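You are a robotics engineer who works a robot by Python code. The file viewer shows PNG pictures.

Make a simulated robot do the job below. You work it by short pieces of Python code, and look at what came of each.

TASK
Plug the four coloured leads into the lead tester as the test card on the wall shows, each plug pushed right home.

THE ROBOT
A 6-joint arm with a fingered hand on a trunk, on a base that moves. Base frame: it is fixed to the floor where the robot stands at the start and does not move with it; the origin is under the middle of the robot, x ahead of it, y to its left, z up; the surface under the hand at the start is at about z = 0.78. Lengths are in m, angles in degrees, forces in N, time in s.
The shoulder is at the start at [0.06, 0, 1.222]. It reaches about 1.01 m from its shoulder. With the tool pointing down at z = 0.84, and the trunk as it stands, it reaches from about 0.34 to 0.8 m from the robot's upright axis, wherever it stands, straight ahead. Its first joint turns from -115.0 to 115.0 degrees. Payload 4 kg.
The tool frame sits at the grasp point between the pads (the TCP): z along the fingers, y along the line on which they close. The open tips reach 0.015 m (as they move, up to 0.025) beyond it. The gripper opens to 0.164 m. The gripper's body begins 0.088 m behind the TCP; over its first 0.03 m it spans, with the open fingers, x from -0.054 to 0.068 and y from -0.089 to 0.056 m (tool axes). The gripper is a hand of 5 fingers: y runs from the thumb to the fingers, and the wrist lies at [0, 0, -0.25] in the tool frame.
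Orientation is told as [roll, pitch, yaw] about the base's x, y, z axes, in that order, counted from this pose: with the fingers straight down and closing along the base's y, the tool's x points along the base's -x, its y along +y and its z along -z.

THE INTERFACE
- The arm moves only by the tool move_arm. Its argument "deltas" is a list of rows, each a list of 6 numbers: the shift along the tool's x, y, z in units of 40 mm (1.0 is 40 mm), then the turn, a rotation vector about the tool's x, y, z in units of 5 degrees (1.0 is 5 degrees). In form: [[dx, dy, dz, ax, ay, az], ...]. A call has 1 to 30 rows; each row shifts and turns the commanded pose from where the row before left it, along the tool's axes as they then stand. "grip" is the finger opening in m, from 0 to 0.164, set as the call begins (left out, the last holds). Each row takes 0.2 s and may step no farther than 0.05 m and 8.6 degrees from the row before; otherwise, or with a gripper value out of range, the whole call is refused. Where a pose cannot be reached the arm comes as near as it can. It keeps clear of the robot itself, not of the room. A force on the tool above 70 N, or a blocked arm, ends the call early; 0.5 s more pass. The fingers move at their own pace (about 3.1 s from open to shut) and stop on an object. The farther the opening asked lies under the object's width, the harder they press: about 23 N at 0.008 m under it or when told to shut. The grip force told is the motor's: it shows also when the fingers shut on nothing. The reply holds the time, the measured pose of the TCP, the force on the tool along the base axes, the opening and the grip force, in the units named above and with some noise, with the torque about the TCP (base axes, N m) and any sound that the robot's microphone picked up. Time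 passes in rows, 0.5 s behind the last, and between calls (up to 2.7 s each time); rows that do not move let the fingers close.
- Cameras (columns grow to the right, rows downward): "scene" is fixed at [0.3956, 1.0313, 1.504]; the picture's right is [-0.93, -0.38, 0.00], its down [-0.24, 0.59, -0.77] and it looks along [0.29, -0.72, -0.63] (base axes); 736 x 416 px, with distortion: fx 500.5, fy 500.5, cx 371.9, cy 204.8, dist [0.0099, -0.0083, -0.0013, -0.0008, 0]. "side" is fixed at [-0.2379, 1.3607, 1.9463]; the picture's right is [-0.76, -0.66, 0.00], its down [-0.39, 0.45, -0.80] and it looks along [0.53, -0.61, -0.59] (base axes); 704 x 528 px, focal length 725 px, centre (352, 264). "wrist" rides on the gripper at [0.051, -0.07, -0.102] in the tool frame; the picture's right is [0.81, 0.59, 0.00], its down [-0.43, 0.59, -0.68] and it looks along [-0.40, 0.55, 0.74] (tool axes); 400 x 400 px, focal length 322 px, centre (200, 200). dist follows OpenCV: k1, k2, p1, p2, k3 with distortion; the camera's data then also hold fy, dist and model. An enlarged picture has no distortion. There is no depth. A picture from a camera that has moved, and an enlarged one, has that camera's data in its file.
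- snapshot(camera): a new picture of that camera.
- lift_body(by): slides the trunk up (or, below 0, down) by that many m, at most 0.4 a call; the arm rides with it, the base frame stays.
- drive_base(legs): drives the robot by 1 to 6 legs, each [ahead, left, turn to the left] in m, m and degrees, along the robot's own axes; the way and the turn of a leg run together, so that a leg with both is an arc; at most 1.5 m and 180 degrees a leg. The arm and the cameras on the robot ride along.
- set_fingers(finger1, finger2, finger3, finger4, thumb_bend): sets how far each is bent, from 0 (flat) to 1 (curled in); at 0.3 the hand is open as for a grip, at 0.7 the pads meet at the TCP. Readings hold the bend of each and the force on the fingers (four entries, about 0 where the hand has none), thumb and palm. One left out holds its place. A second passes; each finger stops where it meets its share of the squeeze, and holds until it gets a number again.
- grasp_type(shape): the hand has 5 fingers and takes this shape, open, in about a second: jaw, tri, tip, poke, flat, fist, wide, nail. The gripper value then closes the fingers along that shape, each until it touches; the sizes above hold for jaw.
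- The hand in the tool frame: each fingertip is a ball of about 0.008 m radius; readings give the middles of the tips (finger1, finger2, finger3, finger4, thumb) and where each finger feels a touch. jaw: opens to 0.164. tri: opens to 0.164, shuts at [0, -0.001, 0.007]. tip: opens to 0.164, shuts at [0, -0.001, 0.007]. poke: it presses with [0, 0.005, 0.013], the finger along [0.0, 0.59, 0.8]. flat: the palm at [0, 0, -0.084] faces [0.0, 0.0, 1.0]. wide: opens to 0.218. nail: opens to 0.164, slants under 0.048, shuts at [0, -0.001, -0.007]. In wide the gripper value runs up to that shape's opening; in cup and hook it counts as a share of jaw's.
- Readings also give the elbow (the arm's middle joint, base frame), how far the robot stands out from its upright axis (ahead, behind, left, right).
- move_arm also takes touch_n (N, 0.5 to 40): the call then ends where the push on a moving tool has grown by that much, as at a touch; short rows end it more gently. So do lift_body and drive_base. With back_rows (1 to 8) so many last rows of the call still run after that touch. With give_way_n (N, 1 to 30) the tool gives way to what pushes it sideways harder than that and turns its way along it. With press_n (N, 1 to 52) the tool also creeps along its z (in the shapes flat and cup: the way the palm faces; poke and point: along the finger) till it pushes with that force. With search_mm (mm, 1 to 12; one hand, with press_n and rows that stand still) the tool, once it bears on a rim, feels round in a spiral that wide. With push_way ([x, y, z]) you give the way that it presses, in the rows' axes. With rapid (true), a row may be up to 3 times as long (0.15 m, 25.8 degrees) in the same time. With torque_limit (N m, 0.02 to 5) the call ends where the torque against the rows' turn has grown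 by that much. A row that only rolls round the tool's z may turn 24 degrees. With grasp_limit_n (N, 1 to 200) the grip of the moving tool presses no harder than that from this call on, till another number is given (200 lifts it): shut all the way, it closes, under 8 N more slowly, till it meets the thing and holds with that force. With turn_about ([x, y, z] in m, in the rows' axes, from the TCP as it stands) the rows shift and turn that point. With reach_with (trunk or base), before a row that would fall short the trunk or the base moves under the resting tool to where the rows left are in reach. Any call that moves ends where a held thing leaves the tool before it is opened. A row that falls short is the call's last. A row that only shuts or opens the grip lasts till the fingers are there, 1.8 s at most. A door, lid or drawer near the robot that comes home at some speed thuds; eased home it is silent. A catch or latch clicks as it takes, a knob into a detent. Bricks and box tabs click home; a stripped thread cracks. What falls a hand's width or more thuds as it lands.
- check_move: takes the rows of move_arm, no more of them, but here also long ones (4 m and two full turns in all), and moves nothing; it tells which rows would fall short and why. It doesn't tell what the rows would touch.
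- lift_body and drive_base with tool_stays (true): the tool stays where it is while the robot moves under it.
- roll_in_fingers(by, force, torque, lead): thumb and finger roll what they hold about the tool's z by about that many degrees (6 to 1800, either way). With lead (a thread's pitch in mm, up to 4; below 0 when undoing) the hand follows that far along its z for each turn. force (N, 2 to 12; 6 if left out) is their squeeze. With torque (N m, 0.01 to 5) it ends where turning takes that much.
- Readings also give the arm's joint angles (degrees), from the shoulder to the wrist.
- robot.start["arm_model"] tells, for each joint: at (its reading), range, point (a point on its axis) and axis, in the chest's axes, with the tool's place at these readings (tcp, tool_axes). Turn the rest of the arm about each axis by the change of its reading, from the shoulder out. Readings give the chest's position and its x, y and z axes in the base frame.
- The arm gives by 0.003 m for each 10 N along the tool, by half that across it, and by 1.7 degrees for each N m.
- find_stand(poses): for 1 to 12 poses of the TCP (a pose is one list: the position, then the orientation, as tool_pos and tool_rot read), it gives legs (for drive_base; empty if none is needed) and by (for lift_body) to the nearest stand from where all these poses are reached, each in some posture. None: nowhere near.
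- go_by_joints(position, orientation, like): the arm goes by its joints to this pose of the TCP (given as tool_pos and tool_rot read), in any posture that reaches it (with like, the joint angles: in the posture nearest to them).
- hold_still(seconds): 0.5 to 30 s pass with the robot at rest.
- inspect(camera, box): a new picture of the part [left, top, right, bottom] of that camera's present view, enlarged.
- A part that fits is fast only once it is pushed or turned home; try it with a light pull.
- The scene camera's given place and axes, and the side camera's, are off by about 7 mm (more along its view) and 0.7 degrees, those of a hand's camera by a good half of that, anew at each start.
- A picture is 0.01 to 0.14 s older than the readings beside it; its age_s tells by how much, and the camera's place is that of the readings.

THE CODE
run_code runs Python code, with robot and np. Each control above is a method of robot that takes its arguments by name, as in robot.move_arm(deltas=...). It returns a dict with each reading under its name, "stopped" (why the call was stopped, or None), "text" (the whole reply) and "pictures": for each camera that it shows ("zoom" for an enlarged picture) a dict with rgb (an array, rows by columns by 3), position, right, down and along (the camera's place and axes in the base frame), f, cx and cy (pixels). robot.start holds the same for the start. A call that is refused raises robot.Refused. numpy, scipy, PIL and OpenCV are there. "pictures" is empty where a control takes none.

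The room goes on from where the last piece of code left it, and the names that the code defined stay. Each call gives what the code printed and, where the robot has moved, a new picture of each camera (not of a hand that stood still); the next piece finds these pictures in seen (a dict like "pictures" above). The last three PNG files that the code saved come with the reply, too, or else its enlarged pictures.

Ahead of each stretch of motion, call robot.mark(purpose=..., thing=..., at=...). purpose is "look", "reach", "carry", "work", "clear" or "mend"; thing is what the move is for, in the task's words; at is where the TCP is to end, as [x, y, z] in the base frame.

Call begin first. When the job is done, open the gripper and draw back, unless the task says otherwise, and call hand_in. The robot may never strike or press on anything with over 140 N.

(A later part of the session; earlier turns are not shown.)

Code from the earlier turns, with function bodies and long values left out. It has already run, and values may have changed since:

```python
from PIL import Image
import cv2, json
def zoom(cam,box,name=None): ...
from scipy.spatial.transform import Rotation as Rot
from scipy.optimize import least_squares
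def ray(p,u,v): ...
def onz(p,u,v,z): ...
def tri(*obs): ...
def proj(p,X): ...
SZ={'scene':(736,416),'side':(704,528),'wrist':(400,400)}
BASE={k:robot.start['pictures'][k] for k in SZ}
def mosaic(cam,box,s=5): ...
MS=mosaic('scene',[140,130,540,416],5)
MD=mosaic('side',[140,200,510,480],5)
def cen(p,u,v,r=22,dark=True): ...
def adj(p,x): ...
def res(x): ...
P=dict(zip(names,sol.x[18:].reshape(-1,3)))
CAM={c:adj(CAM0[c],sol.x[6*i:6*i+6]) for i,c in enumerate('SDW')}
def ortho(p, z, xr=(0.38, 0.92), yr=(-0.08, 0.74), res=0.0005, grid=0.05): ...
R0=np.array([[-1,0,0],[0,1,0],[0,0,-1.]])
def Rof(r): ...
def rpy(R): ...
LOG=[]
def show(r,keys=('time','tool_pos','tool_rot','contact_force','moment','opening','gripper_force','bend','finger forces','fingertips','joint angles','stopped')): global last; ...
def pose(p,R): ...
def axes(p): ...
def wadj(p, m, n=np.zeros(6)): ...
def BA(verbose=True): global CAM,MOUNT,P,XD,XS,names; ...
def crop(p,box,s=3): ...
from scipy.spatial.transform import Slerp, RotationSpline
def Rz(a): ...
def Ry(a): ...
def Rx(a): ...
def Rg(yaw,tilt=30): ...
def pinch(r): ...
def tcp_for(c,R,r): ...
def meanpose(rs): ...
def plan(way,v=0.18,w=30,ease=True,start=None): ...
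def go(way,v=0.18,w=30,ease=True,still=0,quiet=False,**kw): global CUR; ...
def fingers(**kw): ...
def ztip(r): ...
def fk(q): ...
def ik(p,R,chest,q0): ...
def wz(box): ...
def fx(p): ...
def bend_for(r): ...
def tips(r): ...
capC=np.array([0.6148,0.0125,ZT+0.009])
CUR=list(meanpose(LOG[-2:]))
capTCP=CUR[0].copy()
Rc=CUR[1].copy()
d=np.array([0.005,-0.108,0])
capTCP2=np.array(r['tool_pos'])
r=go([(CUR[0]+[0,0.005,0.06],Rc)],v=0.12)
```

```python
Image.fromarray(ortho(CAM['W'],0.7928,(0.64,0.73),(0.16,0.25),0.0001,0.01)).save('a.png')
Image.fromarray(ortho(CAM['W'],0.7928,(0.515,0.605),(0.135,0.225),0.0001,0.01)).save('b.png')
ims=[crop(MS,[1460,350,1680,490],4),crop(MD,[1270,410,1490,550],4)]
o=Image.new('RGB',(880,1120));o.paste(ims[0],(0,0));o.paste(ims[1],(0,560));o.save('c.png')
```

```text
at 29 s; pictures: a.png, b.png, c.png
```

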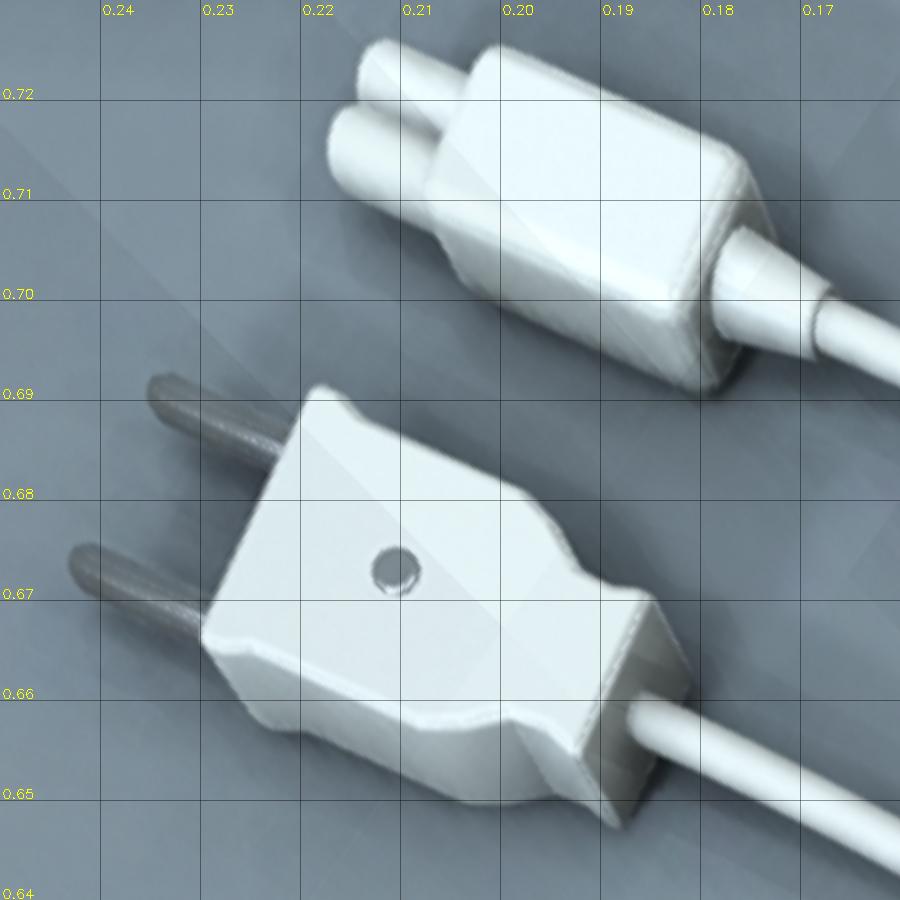

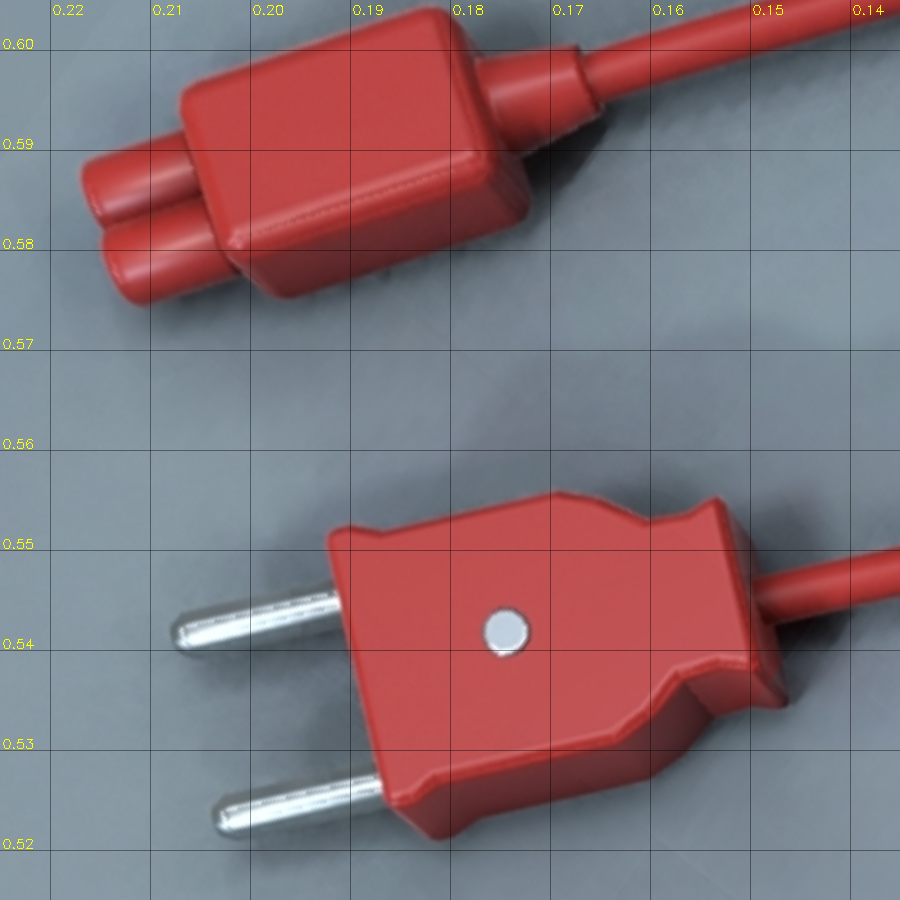

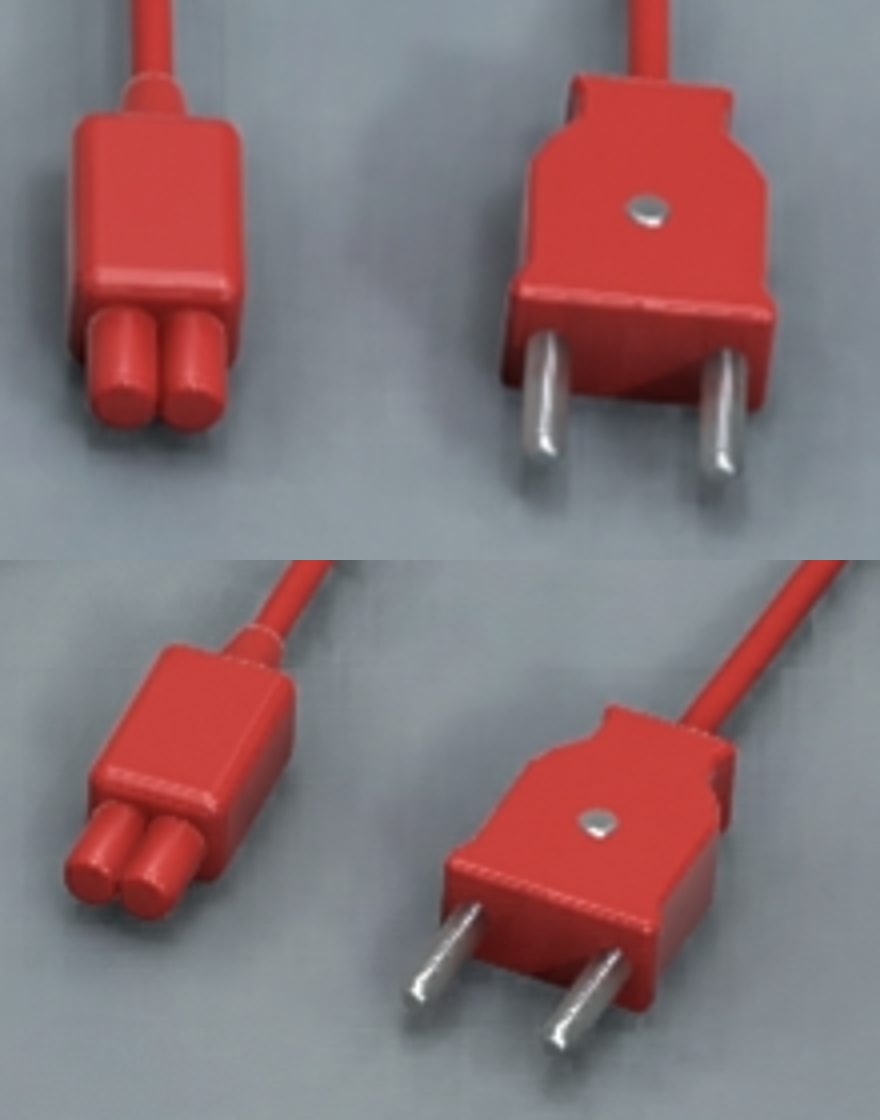

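```python
from scipy.ndimage import map_coordinates, gaussian_filter
def fib(n):
    i=np.arange(n)+.5;z=1-2*i/n;a=np.pi*(1+5**.5)*i;s=np.sqrt(1-z*z);return np.stack([s*np.cos(a),s*np.sin(a),z],1)
SPH=fib(160); ANG=np.linspace(0,2*np.pi,32,endpoint=False)
def ring(x,y,z,r): return np.stack([np.full(32,x),y+r*np.cos(ANG),z+r*np.sin(ANG)],1)
def slab(prof,h,b=0.0005):
    return np.array([[x,s*(w-k*b),t*(h-(1-k)*b)] for x,w in prof for s in(1,-1) for t in(1,-1) for k in(0,1)])
SHP={'plug':np.array([0.0382,0.0141,0.013,0.0078,0.0088,0.006,0.019,0.002]),'conn':np.array([0.028,0.009,0.0065,0.012,0.0038,0.0038,0.002,0.009])}
def model(kind,s=None):
    s=SHP[kind] if s is None else s
    if kind=='plug':
        L,wf,wb,wn,wr,h,pl,pr=s
        parts=[slab([(0,wf),(-0.002,wf),(-0.005,wb)],h),slab([(-0.004,wb),(-0.0225,wb),(-0.027,wb-0.0017),(-0.0305,wn+0.0002)],h),slab([(-0.03,wn),(-0.034,wn)],h),slab([(-0.034,wn),(-L,wr)],h)]
        pins=[np.r_[ring(0,y,0,pr),SPH*pr+[pl-pr,y,0]] for y in(0.0095,-0.0095)]
        return [(p,1) for p in parts]+[(p,0) for p in pins]+[(np.r_[ring(-L,0,0,0.0026),ring(-L-0.008,0,0,0.0026)],-1)]
    L,w,h,nl,nr,ny,b,sl=s
    body=np.concatenate([SPH*b+[x,y,z] for x in(-b,-L+b) for y in(w-b,b-w) for z in(h-b,b-h)])
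    nose=[np.r_[ring(0,y,0,nr),ring(nl-0.0008,y,0,nr),ring(nl,y,0,nr-0.0008)] for y in(ny,-ny)]
    return [(body,1)]+[(p,1) for p in nose]+[(np.r_[ring(-L,0,0,0.005),ring(-L-sl,0,0,0.0035)],1),(np.r_[ring(-L-sl,0,0,0.0026),ring(-L-sl-0.008,0,0,0.0026)],-1)]
def silh(cam,parts,p,R,step=4):
    uv=[proj(cam,q@R.T+p) for q,_ in parts]
    hs=[cv2.convexHull(u.astype(np.float32),returnPoints=False).ravel() for u in uv]
    polys=[u[h].astype(np.float32) for u,h in zip(uv,hs)]
    out=[]
    for k,(u,h) in enumerate(zip(uv,hs)):
        if parts[k][1]<0: continue
        c=u[h].mean(0); acc=0
        for a,b in zip(h,np.roll(h,-1)):
            e=u[b]-u[a];l=np.linalg.norm(e)
            if l<1e-6: continue
            n=np.array([e[1],-e[0]])/l
            if n@(u[a]-c)<0:n=-n
            while acc<l:
                t=acc/l;q=u[a]+t*e;acc+=step
                o=q+2.5*n
                if all(j==k or cv2.pointPolygonTest(polys[j],(float(o[0]),float(o[1])),False)<0 for j in range(len(polys))):
                    out.append((k,a,b,t,q,n))
            acc-=l
    return out
def objness(rgb,col):
    r,g,b=[rgb[...,i].astype(float) for i in range(3)]
    return {'R':r-(g+b)/2,'Y':(r+g)/2-b,'B':b-(r+g)/2-np.maximum(g-r-0.6*(b-r),0),'W':np.minimum(np.minimum(r,g),b)}[col]
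def edges(cam,parts,p,R,col,rng,step=4):
    if ('_o',col) not in cam:
        cam[('_o',col)]=gaussian_filter(objness(cam['rgb'],col),0.8); cam['_g']=gaussian_filter(cam['rgb'].astype(float).mean(2),0.8)
    O,G=cam[('_o',col)],cam['_g'];H,W=O.shape;ts=np.arange(-rng,rng+.01,0.5);res=[]
    for k,a,b,t,q,n in silh(cam,parts,p,R,step):
        if not(rng<q[0]<W-rng and rng<q[1]<H-rng): continue
        if 'mask' in cam and cam['mask'][int(q[1]),int(q[0])]: continue
        xy=q[None]+ts[:,None]*n-0.5
        v=map_coordinates(O if parts[k][1] else G,[xy[:,1],xy[:,0]],order=1)
        g=-np.gradient(v,0.5); g=g if parts[k][1] else np.abs(g)
        i=np.argmax(g*np.exp(-(ts/(1.3*rng))**2))
        if g[i]<(2.5 if parts[k][1] else 3) or i in(0,len(ts)-1): continue
        den=g[i-1]-2*g[i]+g[i+1]; d=ts[i]+(0.25*(g[i-1]-g[i+1])/den if den<-1e-6 else 0)
        res.append((k,a,b,t,q+np.clip(d,-rng,rng)*n,n,1.0 if parts[k][1] else 0.5))
    return res
def fit(kind,col,cams,p,R,prior=(0.003,0.003,0.003,3,3,3),rngs=(12,8,5,3,3),shape=False,extra=None):
    p0=np.array(p,float);R0_=R.copy();x=np.zeros(6);s0=SHP[kind].copy();s=s0.copy()
    pr=np.array(prior,float)*[1,1,1,np.pi/180,np.pi/180,np.pi/180]
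    def ps(x): return p0+R0_@x[:3],R0_@Rot.from_rotvec(x[3:6]).as_matrix()
    for rng in rngs:
        parts=model(kind,s);E=[edges(c,parts,*ps(x),col,rng*c.get('k',1),4*c.get('k',1)) for c in cams]
        def f(y):
            pp=model(kind,y[6:]) if shape else parts;p,R=ps(y);r=[y[:6]/pr*3]
            for c,e in zip(cams,E):
                if not e: continue
                X=np.array([pp[k][0][a]*(1-t)+pp[k][0][b]*t for k,a,b,t,_,_,_ in e])@R.T+p
                r.append(((proj(c,X)-np.array([i[4] for i in e]))*np.array([i[5] for i in e])).sum(1)*np.array([i[6] for i in e])/c.get('k',1))
            if extra:
                for c,X,uv,wt in extra: r.append((proj(c,np.asarray(X)@R.T+p)-uv)*wt)
            if shape: r.append((y[6:]-s0)/0.001)
            return np.concatenate(r)
        def rho(z):
            # robust on image edges only
            n=6; fs=max(rng/4,0.8)**2; t=1+z/fs
            o=np.stack([fs*np.log(t),1/t,-1/(fs*t*t)]); o[0,:n]=z[:n];o[1,:n]=1;o[2,:n]=0
            if extra:
                m=2*len(extra); sl=slice(len(z)-m-(len(s) if shape else 0),len(z)); o[0,sl]=z[sl];o[1,sl]=1;o[2,sl]=0
            return o
        so=least_squares(f,np.r_[x,s] if shape else x,loss=rho,x_scale=np.r_[[1e-3]*3,[1e-2]*3,[1e-3]*(len(s) if shape else 0)])
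        x=so.x[:6]
        if shape:s=so.x[6:]
    p,R=ps(x)
    print(kind,col,'p',p,'ypr',np.round(Rot.from_matrix(R).as_euler('ZYX',degrees=True),2),'n',[len(e) for e in E],'med',np.median(np.abs(so.fun)).round(2))
    return (p,R,s) if shape else (p,R)
def overlay(cam,kind,p,R,size=500,half=0.04,pts=(),s=None,c=None):
    parts=model(kind,s); c=p+R@[-0.01,0,0] if c is None else c
    u=proj(cam,c);h=half*cam['f']/((c-cam['position'])@cam['along']);k=size/(2*h)
    M=np.array([[k,0,-k*(u[0]-h)+0.5*k-0.5],[0,k,-k*(u[1]-h)+0.5*k-0.5]])
    im=cv2.warpAffine(cam['rgb'],M,(size,size),flags=cv2.INTER_CUBIC)
    for _,_,_,_,q,n in silh(cam,parts,p,R,6/k):
        w=(q-(u-h))*k-0.5; cv2.circle(im,(int(w[0]*8),int(w[1]*8)),8,(0,255,0),-1,cv2.LINE_AA,3)
    for X in pts:
        w=(proj(cam,X)-(u-h))*k-0.5; cv2.drawMarker(im,(int(round(w[0])),int(round(w[1]))),(255,0,255),cv2.MARKER_CROSS,9,1)
    return im
def save(ims,name='a.png'): Image.fromarray(np.concatenate(ims,1)).save(name)
C3=[CAM['W'],CAM['S'],CAM['D']]
R_=Rz(102.3);p_=P['Rs']+R_@[0.015,0,-0.0066]
p1,R1,s1=fit('plug','R',C3,p_,R_,shape=True); print(s1, R1.T@(P['Rs']-p1))
R_=Rz(107.5);p_=np.array([0.5885,0.2045,0.7873])
p2,R2,s2=fit('conn','R',C3,p_,R_,shape=True); print(s2)
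save([overlay(c,'plug',p1,R1,s=s1) for c in C3]);save([overlay(c,'conn',p2,R2,s=s2,half=0.032) for c in C3],'b.png')
```

```text
plug R p [0.538  0.1892 0.7866] ypr [102.73  -0.17   0.31] n [187, 94, 82] med 0.31
[0.0377 0.0141 0.0129 0.0081 0.0085 0.0073 0.0187 0.0011] [-0.0153 -0.0002  0.0068]
conn R p [0.5878 0.2055 0.7861] ypr [107.3    1.46   0.52] n [119, 60, 56] med 0.19
[0.0295 0.0092 0.0076 0.0122 0.0038 0.0036 0.0028 0.0091]
at 29 s; pictures: a.png, b.png
```

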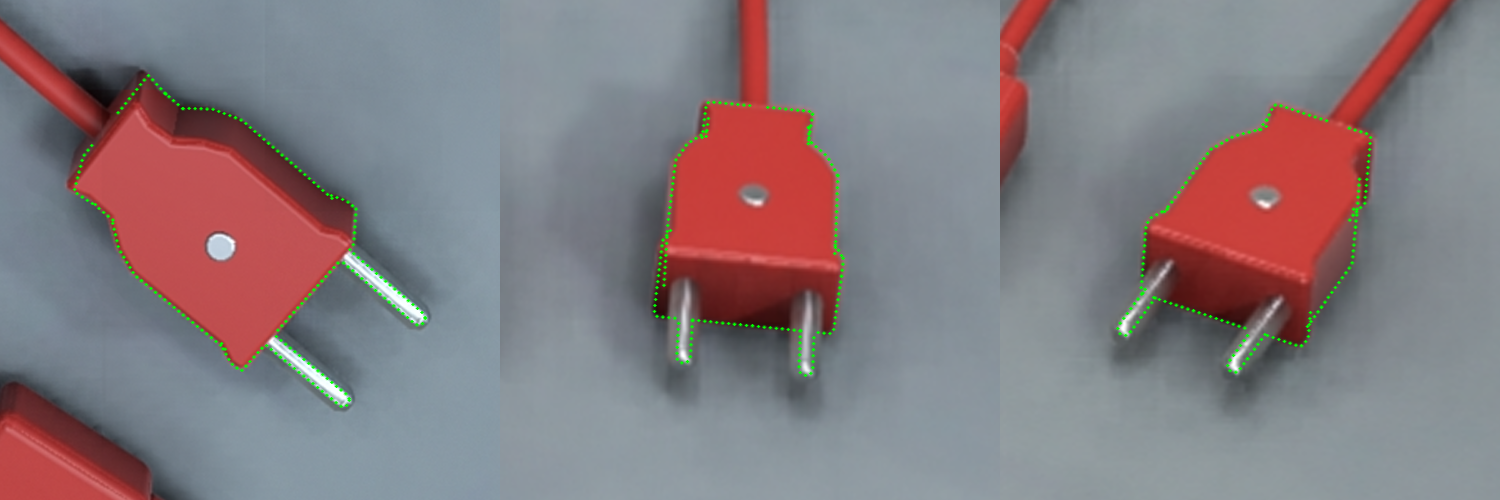

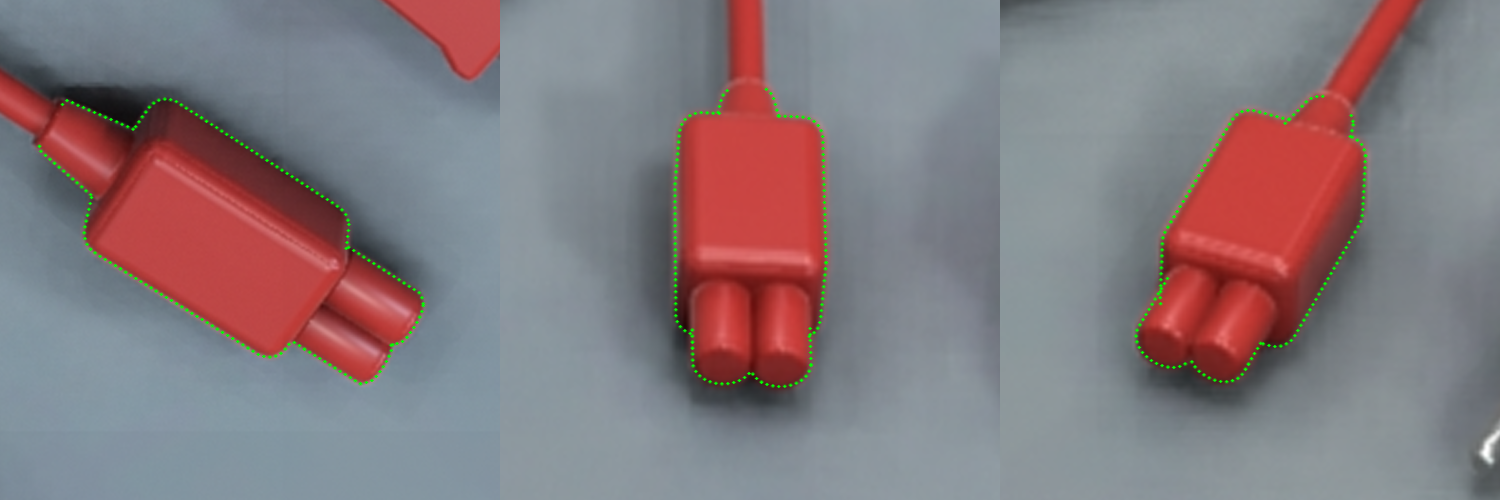

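```python
SHP['plug']=np.array([0.038,0.0141,0.0129,0.0079,0.0088,0.0071,0.019,0.0019]); SHP['conn']=np.array([0.0295,0.0092,0.0074,0.0121,0.0038,0.0036,0.0027,0.009])
ZT=0.7797; ZP=0.7867; SCR=np.array([-0.0152,0,0.007])
OBJ={}
init={'Wp':('plug','W',None,65),'Yp':('plug','Y',None,0),'Bp':('plug','B',None,-117),'Rp':('plug','R',None,102.7),
'Wc':('conn','W',[0.7168,0.2055],65),'Yc':('conn','Y',[0.7185,0.5755],6),'Bc':('conn','B',[0.469,0.4525],-117),'Rc':('conn','R',[0.5878,0.2055],107.3)}
ims=[]
for k,(kind,col,xy,yaw) in init.items():
    R_=Rz(yaw); p_=P[col+'s']-R_@SCR if xy is None else np.array(xy+[ZP]); p_[2]=ZP
    OBJ[k]=fit(kind,col,C3+([CAM['W2']] if col=='Y' else []),p_,R_,prior=(0.003,0.003,0.0003,0.3,0.5,3))
    ims.append(np.concatenate([overlay(c,kind,*OBJ[k],size=330,half=0.036) for c in C3[:2]],0))
save(ims[:4]);save(ims[4:],'b.png')
```

```text
plug W p [0.6784 0.224  0.7866] ypr [65.5  -0.22  0.02] n [135, 98, 92] med 0.57
plug Y p [0.7022 0.6215 0.7865] ypr [0.43 0.46 0.  ] n [95, 143, 99, 111] med 0.69
plug B p [0.4921 0.4365 0.7866] ypr [-118.07   -0.02    0.  ] n [119, 108, 89] med 0.63
plug R p [0.5379 0.1891 0.7866] ypr [103.11   0.01   0.03] n [172, 91, 81] med 0.62
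conn W p [0.7184 0.2056 0.7865] ypr [65.86 -0.13  0.01] n [101, 64, 62] med 0.56
conn Y p [0.7201 0.5727 0.786 ] ypr [ 6.47 -0.24 -0.01] n [73, 94, 69, 81] med 0.43
conn B p [0.4681 0.4499 0.7866] ypr [-120.73    0.27   -0.01] n [72, 88, 73] med 0.36
conn R p [0.5877 0.2055 0.7866] ypr [107.82   0.15   0.02] n [120, 59, 53] med 0.29
at 29 s; pictures: a.png, b.png
```

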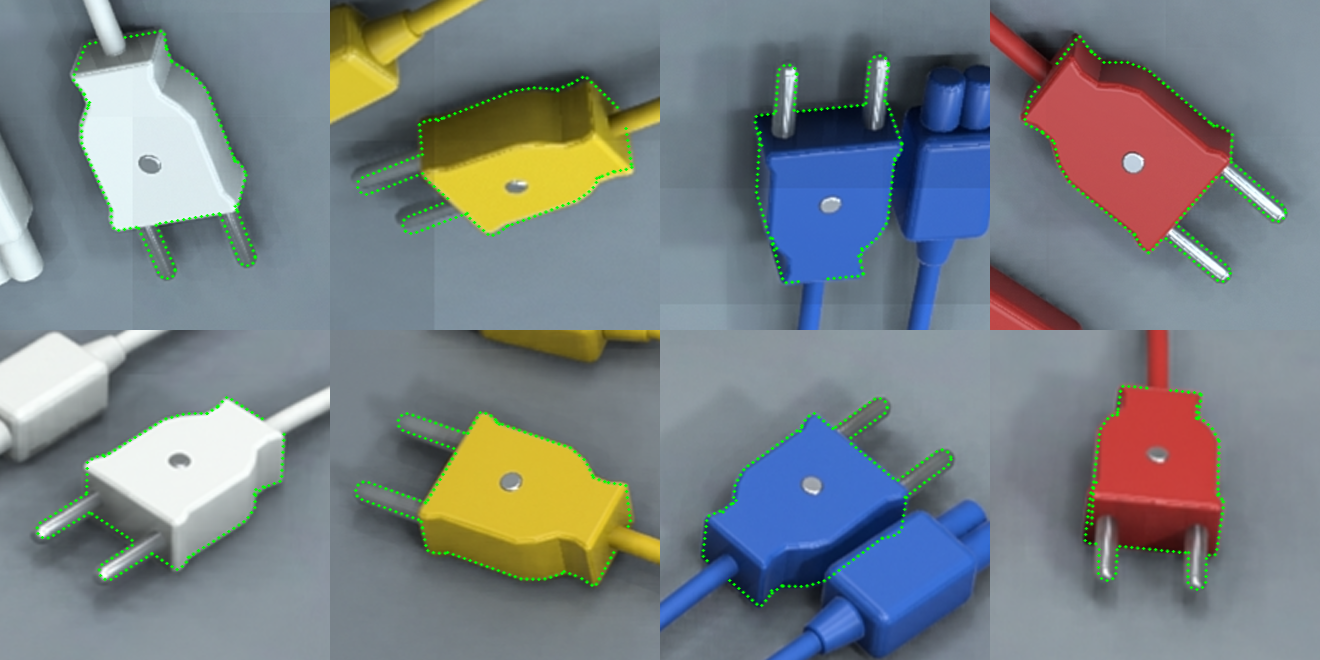

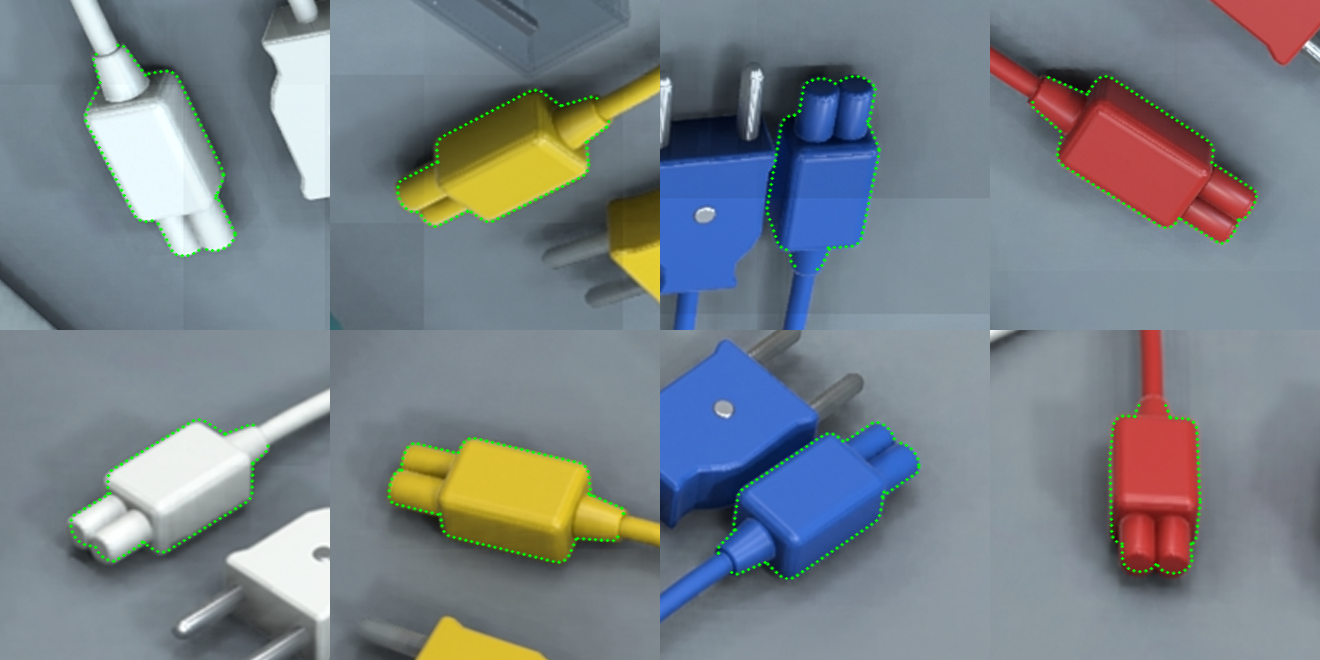

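```python
TILT=32
def Rg(yaw,tilt=TILT): return Rz(yaw)@Ry(-tilt)@Rz(-90)@R0
def pinch(r): return np.array([0,-0.309*r,0.007])
def yawof(R): return float(np.degrees(np.arctan2(R[1,0],R[0,0])))
GX={'plug':-0.0315,'conn':-0.019}; GR={'plug':0.0172,'conn':0.0182}
def grasp_pose(kind,obj,dz=0.0,gx=None):
    p,R=obj; y=yawof(R); c=p+Rz(y)@[GX[kind] if gx is None else gx,0,0]; c[2]=ZT+0.0098+dz
    Rr=Rg(y); return tcp_for(c,Rr,GR[kind]),Rr
gp,gR=grasp_pose('plug',OBJ['Wp'])
robot.mark(purpose='reach',thing='white lead, plug',at=[float(x) for x in gp])
fingers(finger1=0.615,finger2=0.0,finger4=0.615)
mid=Slerp([0,1],Rot.from_matrix([CUR[1],gR]))(0.5).as_matrix()
r=go([(np.array([0.615,0.04,0.885]),mid)],v=0.14)
fingers(thumb_bend=1.0)
r=go([(gp+[-0.006,-0.008,0.04],gR)],v=0.12)
print(r['fingertips'])
```

```text
time: 30.1
tool_pos: [0.6234, -0.0906, 0.8609]
contact_force: [-0.1, -0.3, -0.8]
opening: 0.0356
gripper_force: 0.1
bend: [0.9, 0.48, 0.0, 0.24, 0.59]
finger forces: [0.1, 0.0, 0.1, 0.0, 0.0, 0.1]
fingertips: [[-0.0132, 0.004, -0.0302], [0.0312, 0.0415, 0.0127], [-0.0694, 0.095, -0.011], [-0.0923, -0.0299, 0.0023], [0.0002, -0.0287, 0.0058]]
stopped: None
* mean force : [0.11, -0.09, -0.13]
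check: every row is in reach
fingertips at the last pose, as now bent (base frame): [[0.62, 0.031, 0.917], [0.603, 0.092, 0.884], [0.705, 0.095, 0.938], [0.69, -0.021, 0.888], [0.607, 0.016, 0.871]]
time: 32.0
tool_pos: [0.6145, 0.041, 0.8846]
tool_rot: [19.0, -9.1, -22.7]
contact_force: [-0.1, -0.4, -0.2]
moment: [-0.02, -0.01, -0.03]
bend: [0.73, 0.28, 0.0, 0.45, 0.59]
finger forces: [0.1, 0.0, 0.0, 0.0, 0.0, 0.0]
joint angles: [40.2, 22.8, 0.0, 99.5, 25.0, 57.6, -122.7]
stopped: None
* joints allow a turn about the tool's z of : [290.0, -50.0]
rows 7 err mm [-0.5  1.  -0.4] deg [-0.32 -0.24  0.03]
time: 33.3
tool_pos: [0.6145, 0.0407, 0.8844]
contact_force: [0.3, 0.4, -0.5]
opening: 0.0116
gripper_force: 0.1
bend: [0.63, 0.04, 0.0, 0.59, 0.67]
finger forces: [0.1, 0.0, 0.1, 0.0, 0.1, 0.0]
fingertips: [[0.0215, -0.007, 0.0038], [0.0682, 0.0951, -0.0104], [-0.0694, 0.095, -0.011], [-0.0294, -0.0087, 0.008], [0.0005, 0.0005, -0.007]]
stopped: None
* mean force : [0.09, 0.05, 0.0]
check: every row is in reach
fingertips at the last pose, as now bent (base frame): [[0.639, 0.193, 0.833], [0.63, 0.284, 0.899], [0.754, 0.227, 0.9], [0.686, 0.173, 0.828], [0.659, 0.185, 0.846]]
time: 36.0
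tool_pos: [0.6586, 0.1893, 0.8391]
tool_rot: [32.1, -0.2, -24.4]
contact_force: [0.3, -0.4, -0.1]
moment: [-0.05, -0.01, 0.02]
bend: [0.61, 0.0, 0.0, 0.61, 1.0]
finger forces: [0.1, 0.0, 0.0, 0.0, 0.0, 0.0]
joint angles: [29.1, 27.8, 0.0, 102.9, 38.3, 58.5, -118.2]
stopped: None
* joints allow a turn about the tool's z of : [290.0, -50.0]
rows 9 err mm [-1.1  1.3  0.8] deg [ 0.01 -0.22  0.1 ]
[[0.0242, -0.0082, 0.0057], [0.0691, 0.0944, -0.011], [-0.0694, 0.095, -0.011], [-0.0253, -0.0077, 0.0064], [0.0003, 0.0262, -0.0365]]
at 36 s; pictures: scene, wrist, side
```

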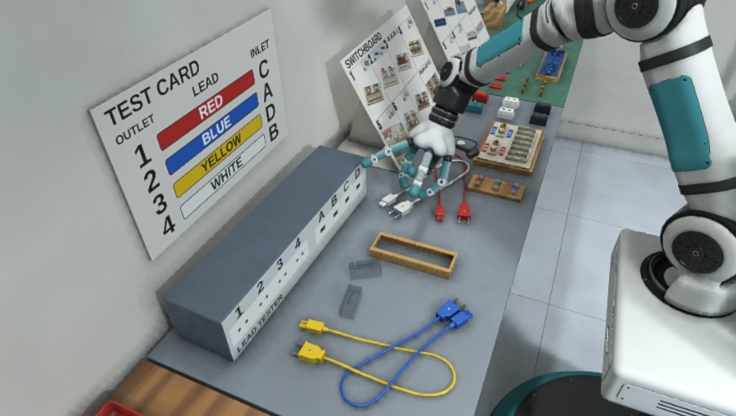

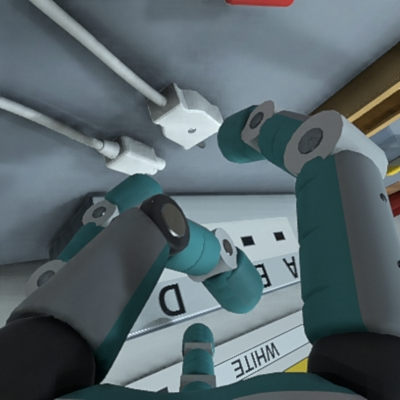

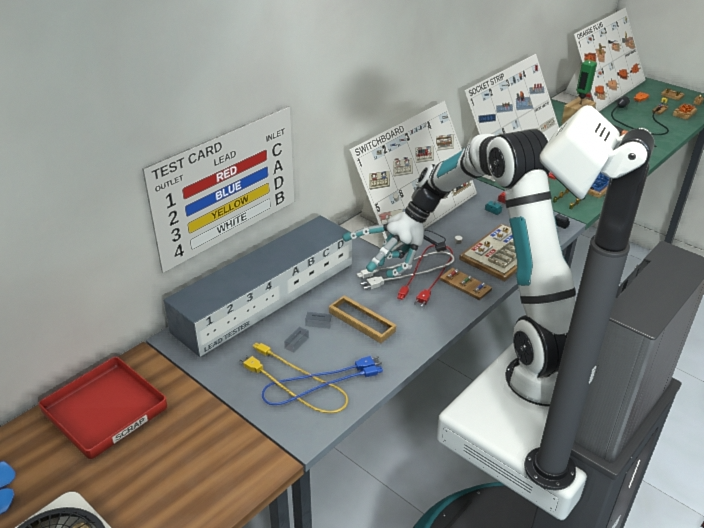

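```python
CTp=np.array([0.0513,-0.0705,-0.102]); _al=np.array([-0.3969,0.5485,0.7359]); _r=np.array([0.8098,0.5867,0.0])
_al/=np.linalg.norm(_al); _r-=_al*(_al@_r); _r/=np.linalg.norm(_r); CTA=np.stack([_r,np.cross(_al,_r),_al],1)
OFFS=[]
def wtool(p,tp=None,tR=None):
    # wrist picture placed by my own estimate of the tool pose
    tp=CUR[0] if tp is None else tp; tR=CUR[1] if tR is None else tR
    q={k:v for k,v in p.items() if isinstance(k,str) and k!='_g'}
    q['position']=tp+tR@CTp; q['right'],q['down'],q['along']=(tR@CTA).T
    return wadj(q,MOUNT)
def wview(box=(100,60,300,260),s=4):
    m=mosaic('wrist',list(box),s)
    OFFS.append(np.r_[Rof(last).T@(m['position']-last['tool_pos']),Rof(last).T@m['along'],Rof(last).T@m['right']])
    print('cam-based tool pos',m['position']-Rof(last)@CTp,'reading',last['tool_pos'],'CUR',CUR[0])
    return wtool(m)
def fview(cam,c,half=0.06,s=6):
    base=fx(dict(BASE[cam])); u=proj(base,c); h=half*base['f']/((c-base['position'])@base['along'])
    W,H=SZ[cam]; hw=max(h,W/s/2) ; hh=max(h,H/s/2)
    l=int(np.clip(u[0]-hw,0,W-2*hw-1)); t=int(np.clip(u[1]-hh,0,H-2*hh-1))
    return fx(mosaic(cam,[l,t,int(l+2*hw),int(t+2*hh)],s))
def handmask(cam,grow=6):
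    r,g,b=[cam['rgb'][...,i].astype(int) for i in range(3)]
    m=((g-r>0.42*g)&(np.abs(g-b)<0.22*g)&(g>15)).astype(np.uint8)
    m=cv2.morphologyEx(m,cv2.MORPH_OPEN,np.ones((3,3),np.uint8))
    cam['mask']=cv2.dilate(m,np.ones((2*grow+1,2*grow+1),np.uint8))>0
    return cam
wv=handmask(wview((90,60,290,260))); wv['k']=1.5
o=fit('plug','W',[wv],*OBJ['Wp'],prior=(0.003,0.003,0.0005,0.3,0.3,2),rngs=(16,10,6,4,3))
o2=fit('conn','W',[wv],*OBJ['Wc'],prior=(0.003,0.003,0.0005,0.3,0.3,2),rngs=(16,10,6,4,3))
print(o[0]-OBJ['Wp'][0],o2[0]-OBJ['Wc'][0])
T=np.array(last['fingertips'])@CUR[1].T+CUR[0]
save([overlay(wv,'plug',*o,size=800,half=0.06,pts=[T[0],T[3],T[4],P['A'],P['B']]),overlay(wv,'conn',*o2,size=800,half=0.03)])
```

```text
cam-based tool pos [0.6584 0.1893 0.8396] reading [0.6586, 0.1893, 0.8391] CUR [0.6591 0.1887 0.8387]
plug W p [0.6794 0.2244 0.7871] ypr [66.47 -0.32  0.02] n [142] med 0.5
conn W p [0.7195 0.2064 0.7869] ypr [66.16 -0.15  0.01] n [104] med 0.34
[0.001  0.0005 0.0006] [0.0011 0.0008 0.0003]
at 36 s; pictures: a.png
```

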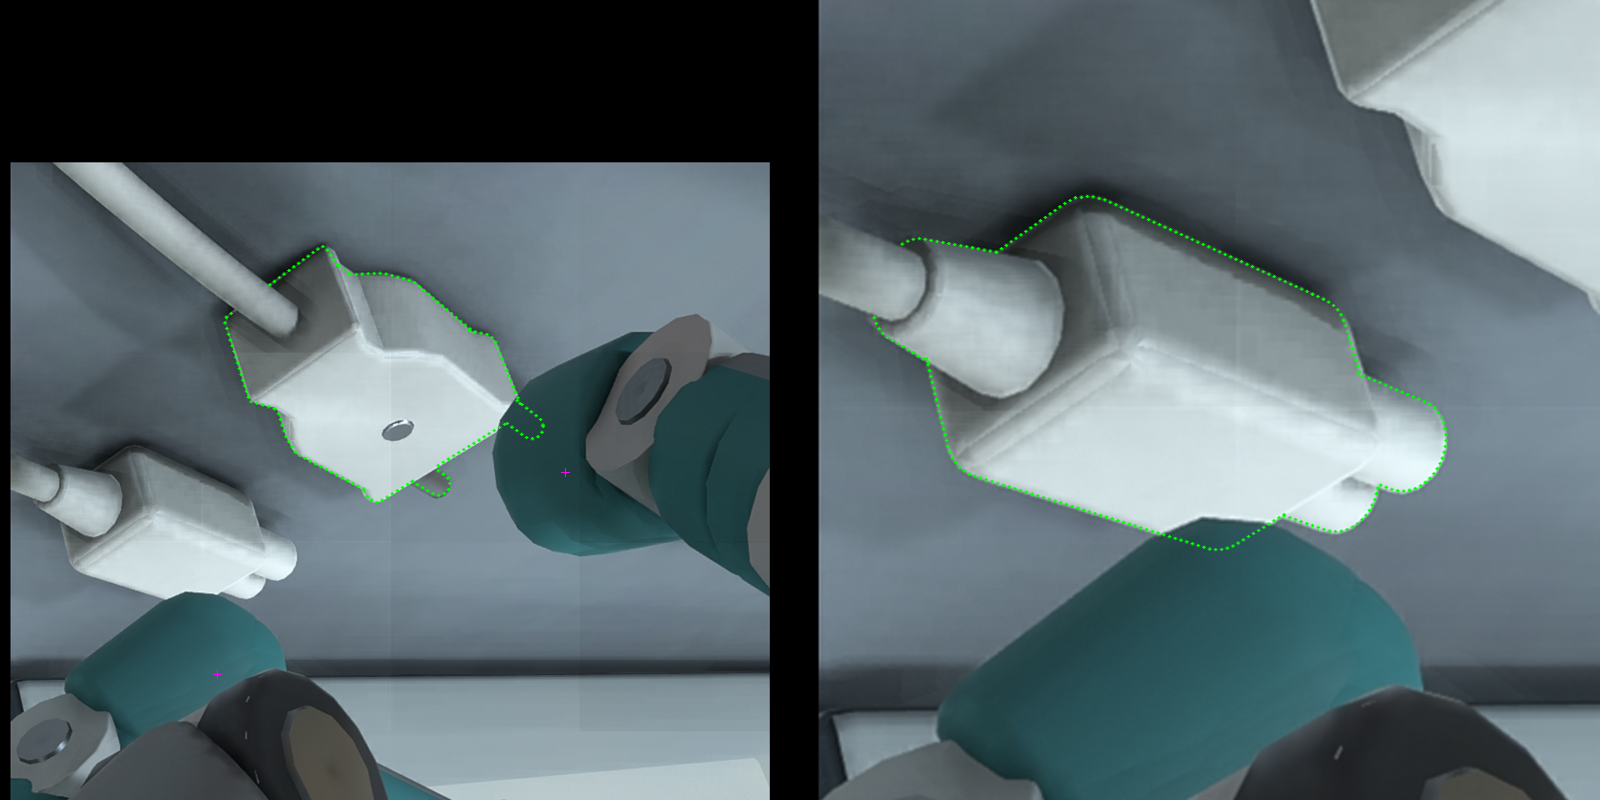

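```python
oo=(o[0],Rz(66.0))
gp,gR=grasp_pose('plug',oo)
r=go([(gp+[-0.0005,-0.001,0.014],gR),(gp,gR)],v=0.05,grasp_limit_n=200)
print(tips(r))
r=fingers(finger1=0.78,finger4=0.78)
```

```text
time: 37.9
tool_pos: [0.6683, 0.1938, 0.7988]
tool_rot: [32.1, -0.1, -24.3]
contact_force: [0.7, -0.7, 0.5]
moment: [-0.02, 0.0, -0.01]
bend: [0.61, 0.0, 0.0, 0.61, 1.0]
finger forces: [0.0, 0.0, 0.0, 0.7, 0.0, 0.0]
joint angles: [28.1, 32.4, 0.0, 102.4, 40.2, 55.0, -120.5]
stopped: None
* touch : [None, None, None, [-0.0226, -0.0118, 0.0163], None]
* joints allow a turn about the tool's z of : [290.0, -50.0]
rows 7 err mm [ 1.4 -2.6  0.5] deg [ 0.05 -0.13 -0.3 ]
[[0.6446 0.2002 0.7896]
 [0.6357 0.2898 0.8582]
 [0.7622 0.2333 0.8587]
 [0.6901 0.1805 0.7893]
 [0.6691 0.1952 0.8497]]
time: 39.2
tool_pos: [0.6681, 0.1936, 0.7992]
contact_force: [-0.5, -0.3, 0.8]
opening: 0.0392
gripper_force: 3.0
bend: [0.71, 0.0, 0.0, 0.62, 1.0]
finger forces: [3.3, 0.0, 0.0, 3.3, 0.0, 0.1]
fingertips: [[0.0082, -0.0015, 0.0039], [0.0691, 0.0944, -0.011], [-0.0694, 0.095, -0.011], [-0.0214, -0.0063, 0.0079], [-0.0002, 0.0284, -0.0423]]
stopped: None
* mean force : [-0.07, -0.23, 0.62]
* touch : [[0.0026, -0.0004, 0.0046], None, None, [-0.0162, -0.0043, 0.0094], None]
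at 39 s; pictures: scene, wrist, side
```

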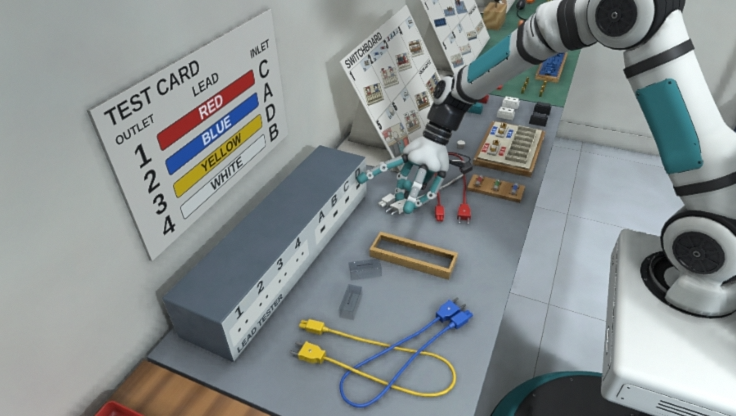

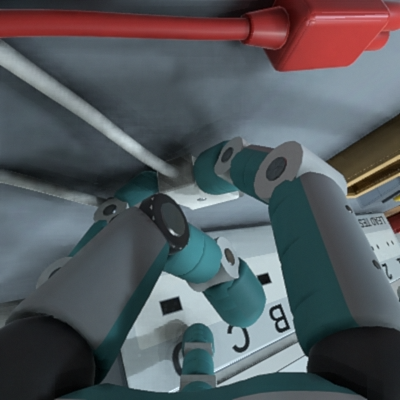

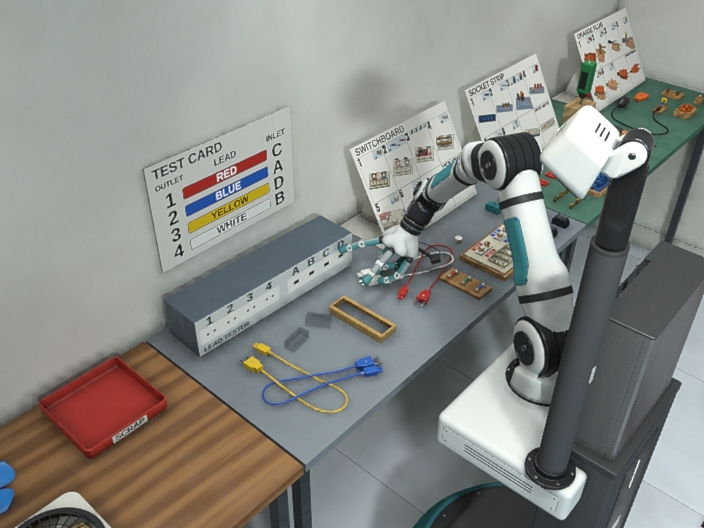

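```python
r=show(robot.hold_still(seconds=1.0),('time','tool_pos','tool_rot','opening','gripper_force','bend','finger forces','fingertips'))
CUR=list(meanpose(LOG[-2:]))
wv=handmask(wview((110,100,290,280))); wv['k']=1.5
vs=handmask(fview('scene',OBJ['Wp'][0])); vd=handmask(fview('side',OBJ['Wp'][0]))
T=tips(last)
o=fit('plug','W',[wv,vs,vd],OBJ['Wp'][0]+[0.003,-0.002,0],Rz(72),prior=(0.004,0.004,0.001,3,3,6),rngs=(24,16,10,6,4,3))
save([overlay(c,'plug',*o,size=600,half=0.045,pts=[T[0],T[3]]) for c in (wv,vs,vd)])
```

```text
time: 40.2
tool_pos: [0.6681, 0.1936, 0.799]
tool_rot: [32.1, -0.1, -24.3]
opening: 0.0381
gripper_force: 3.3
bend: [0.71, 0.0, 0.0, 0.62, 1.0]
finger forces: [3.2, 0.0, 0.0, 3.3, 0.1, 0.1]
fingertips: [[0.0082, -0.0015, 0.0039], [0.0691, 0.0944, -0.011], [-0.0694, 0.095, -0.011], [-0.0214, -0.0063, 0.0079], [-0.0003, 0.027, -0.0416]]
* mean force : [-0.28, -0.39, 1.41]
* touch : [[0.0034, -0.001, 0.0051], None, None, [-0.0155, -0.0035, 0.0088], None]
cam-based tool pos [0.6678 0.1948 0.7998] reading [0.6681, 0.1936, 0.799] CUR [0.6681 0.1936 0.7991]
plug W p [0.6874 0.2211 0.7881] ypr [67.77 -1.31  1.57] n [53, 65, 30] med 0.88
at 40 s; pictures: scene, wrist, side, a.png
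```

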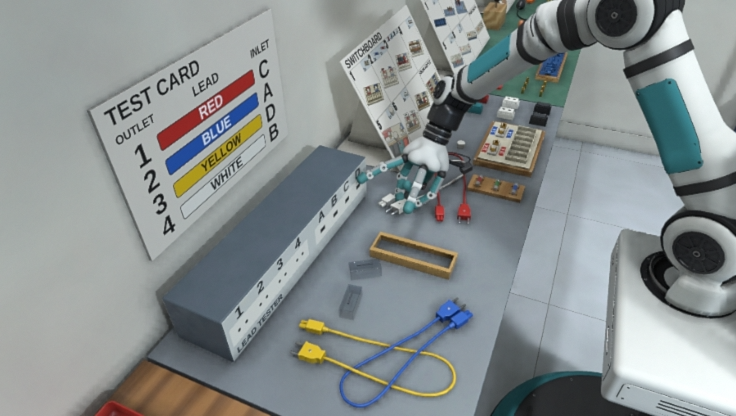

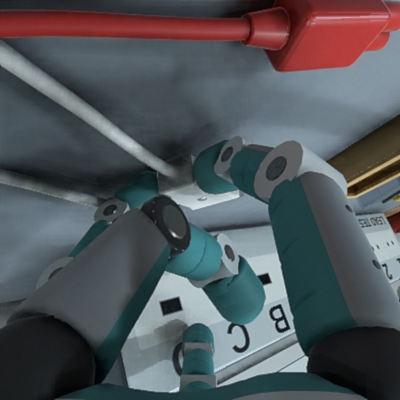

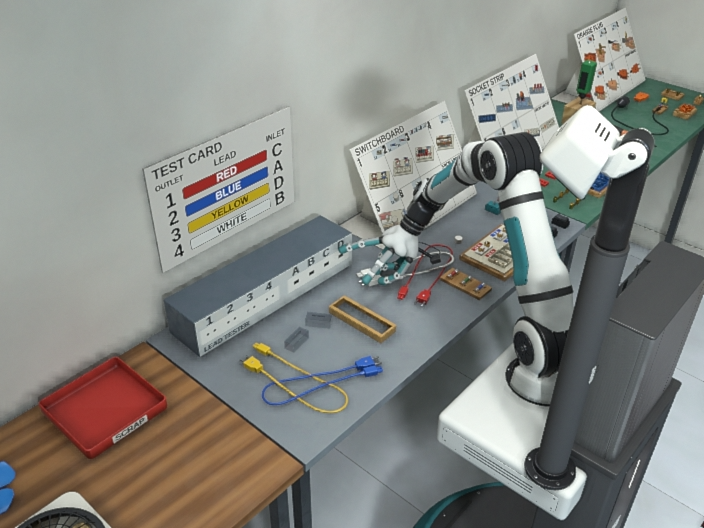

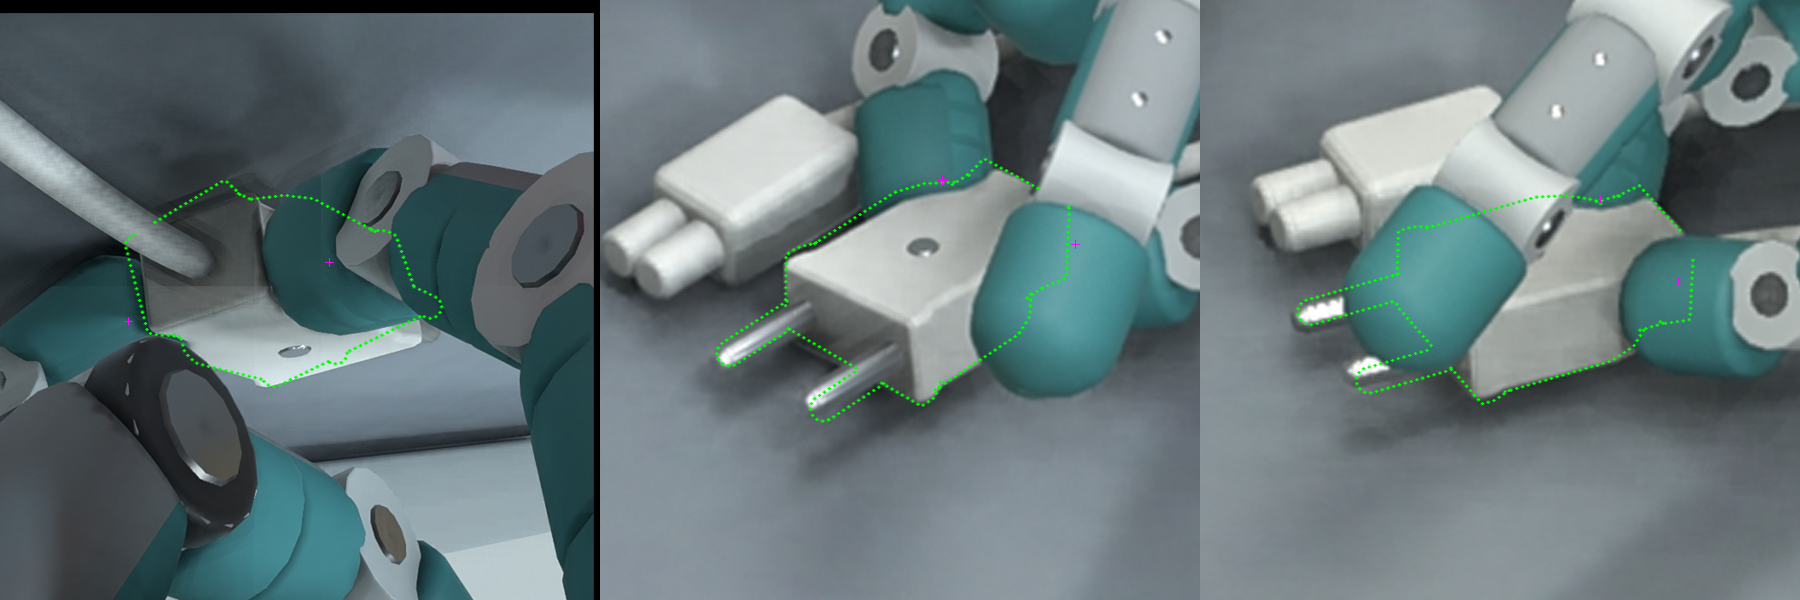

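```python
robot.mark(purpose='mend',thing='white lead, plug',at=[float(x) for x in CUR[0]+[0,0,0.0025]])
r=fingers(finger1=0.618,finger4=0.61)
def views(c,box=(110,90,290,270)):
    wv=handmask(wview(box)); wv['k']=1.5
    return [wv,handmask(fview('scene',c)),handmask(fview('side',c))]
V=views(OBJ['Wp'][0]); T=tips(last)
o=fit('plug','W',V,np.r_[o[0][:2],ZP],Rz(67),prior=(0.004,0.004,0.0005,0.5,0.5,5),rngs=(24,16,10,6,4,3))
save([overlay(c,'plug',*o,size=600,half=0.045,pts=[T[0],T[3]]) for c in V])
```

```text
time: 41.4
tool_pos: [0.6685, 0.1935, 0.7991]
contact_force: [0.5, -0.2, 1.3]
opening: 0.0472
gripper_force: 0.6
bend: [0.62, 0.0, 0.0, 0.64, 1.0]
finger forces: [0.1, 0.0, 0.0, 1.3, 0.0, 0.1]
fingertips: [[0.0257, -0.0076, 0.002], [0.0691, 0.0944, -0.011], [-0.0694, 0.095, -0.011], [-0.0193, -0.0064, 0.0078], [-0.0003, 0.027, -0.0416]]
stopped: None
* mean force : [0.06, -0.02, 1.24]
* touch : [None, None, None, [-0.0157, -0.0099, 0.017], None]
cam-based tool pos [0.668  0.195  0.7996] reading [0.6685, 0.1935, 0.7991] CUR [0.6681 0.1936 0.7991]
plug W p [0.6839 0.2225 0.7875] ypr [64.61 -0.17  0.07] n [128, 41, 40] med 0.52
at 42 s; pictures: scene, wrist, side, a.png
```

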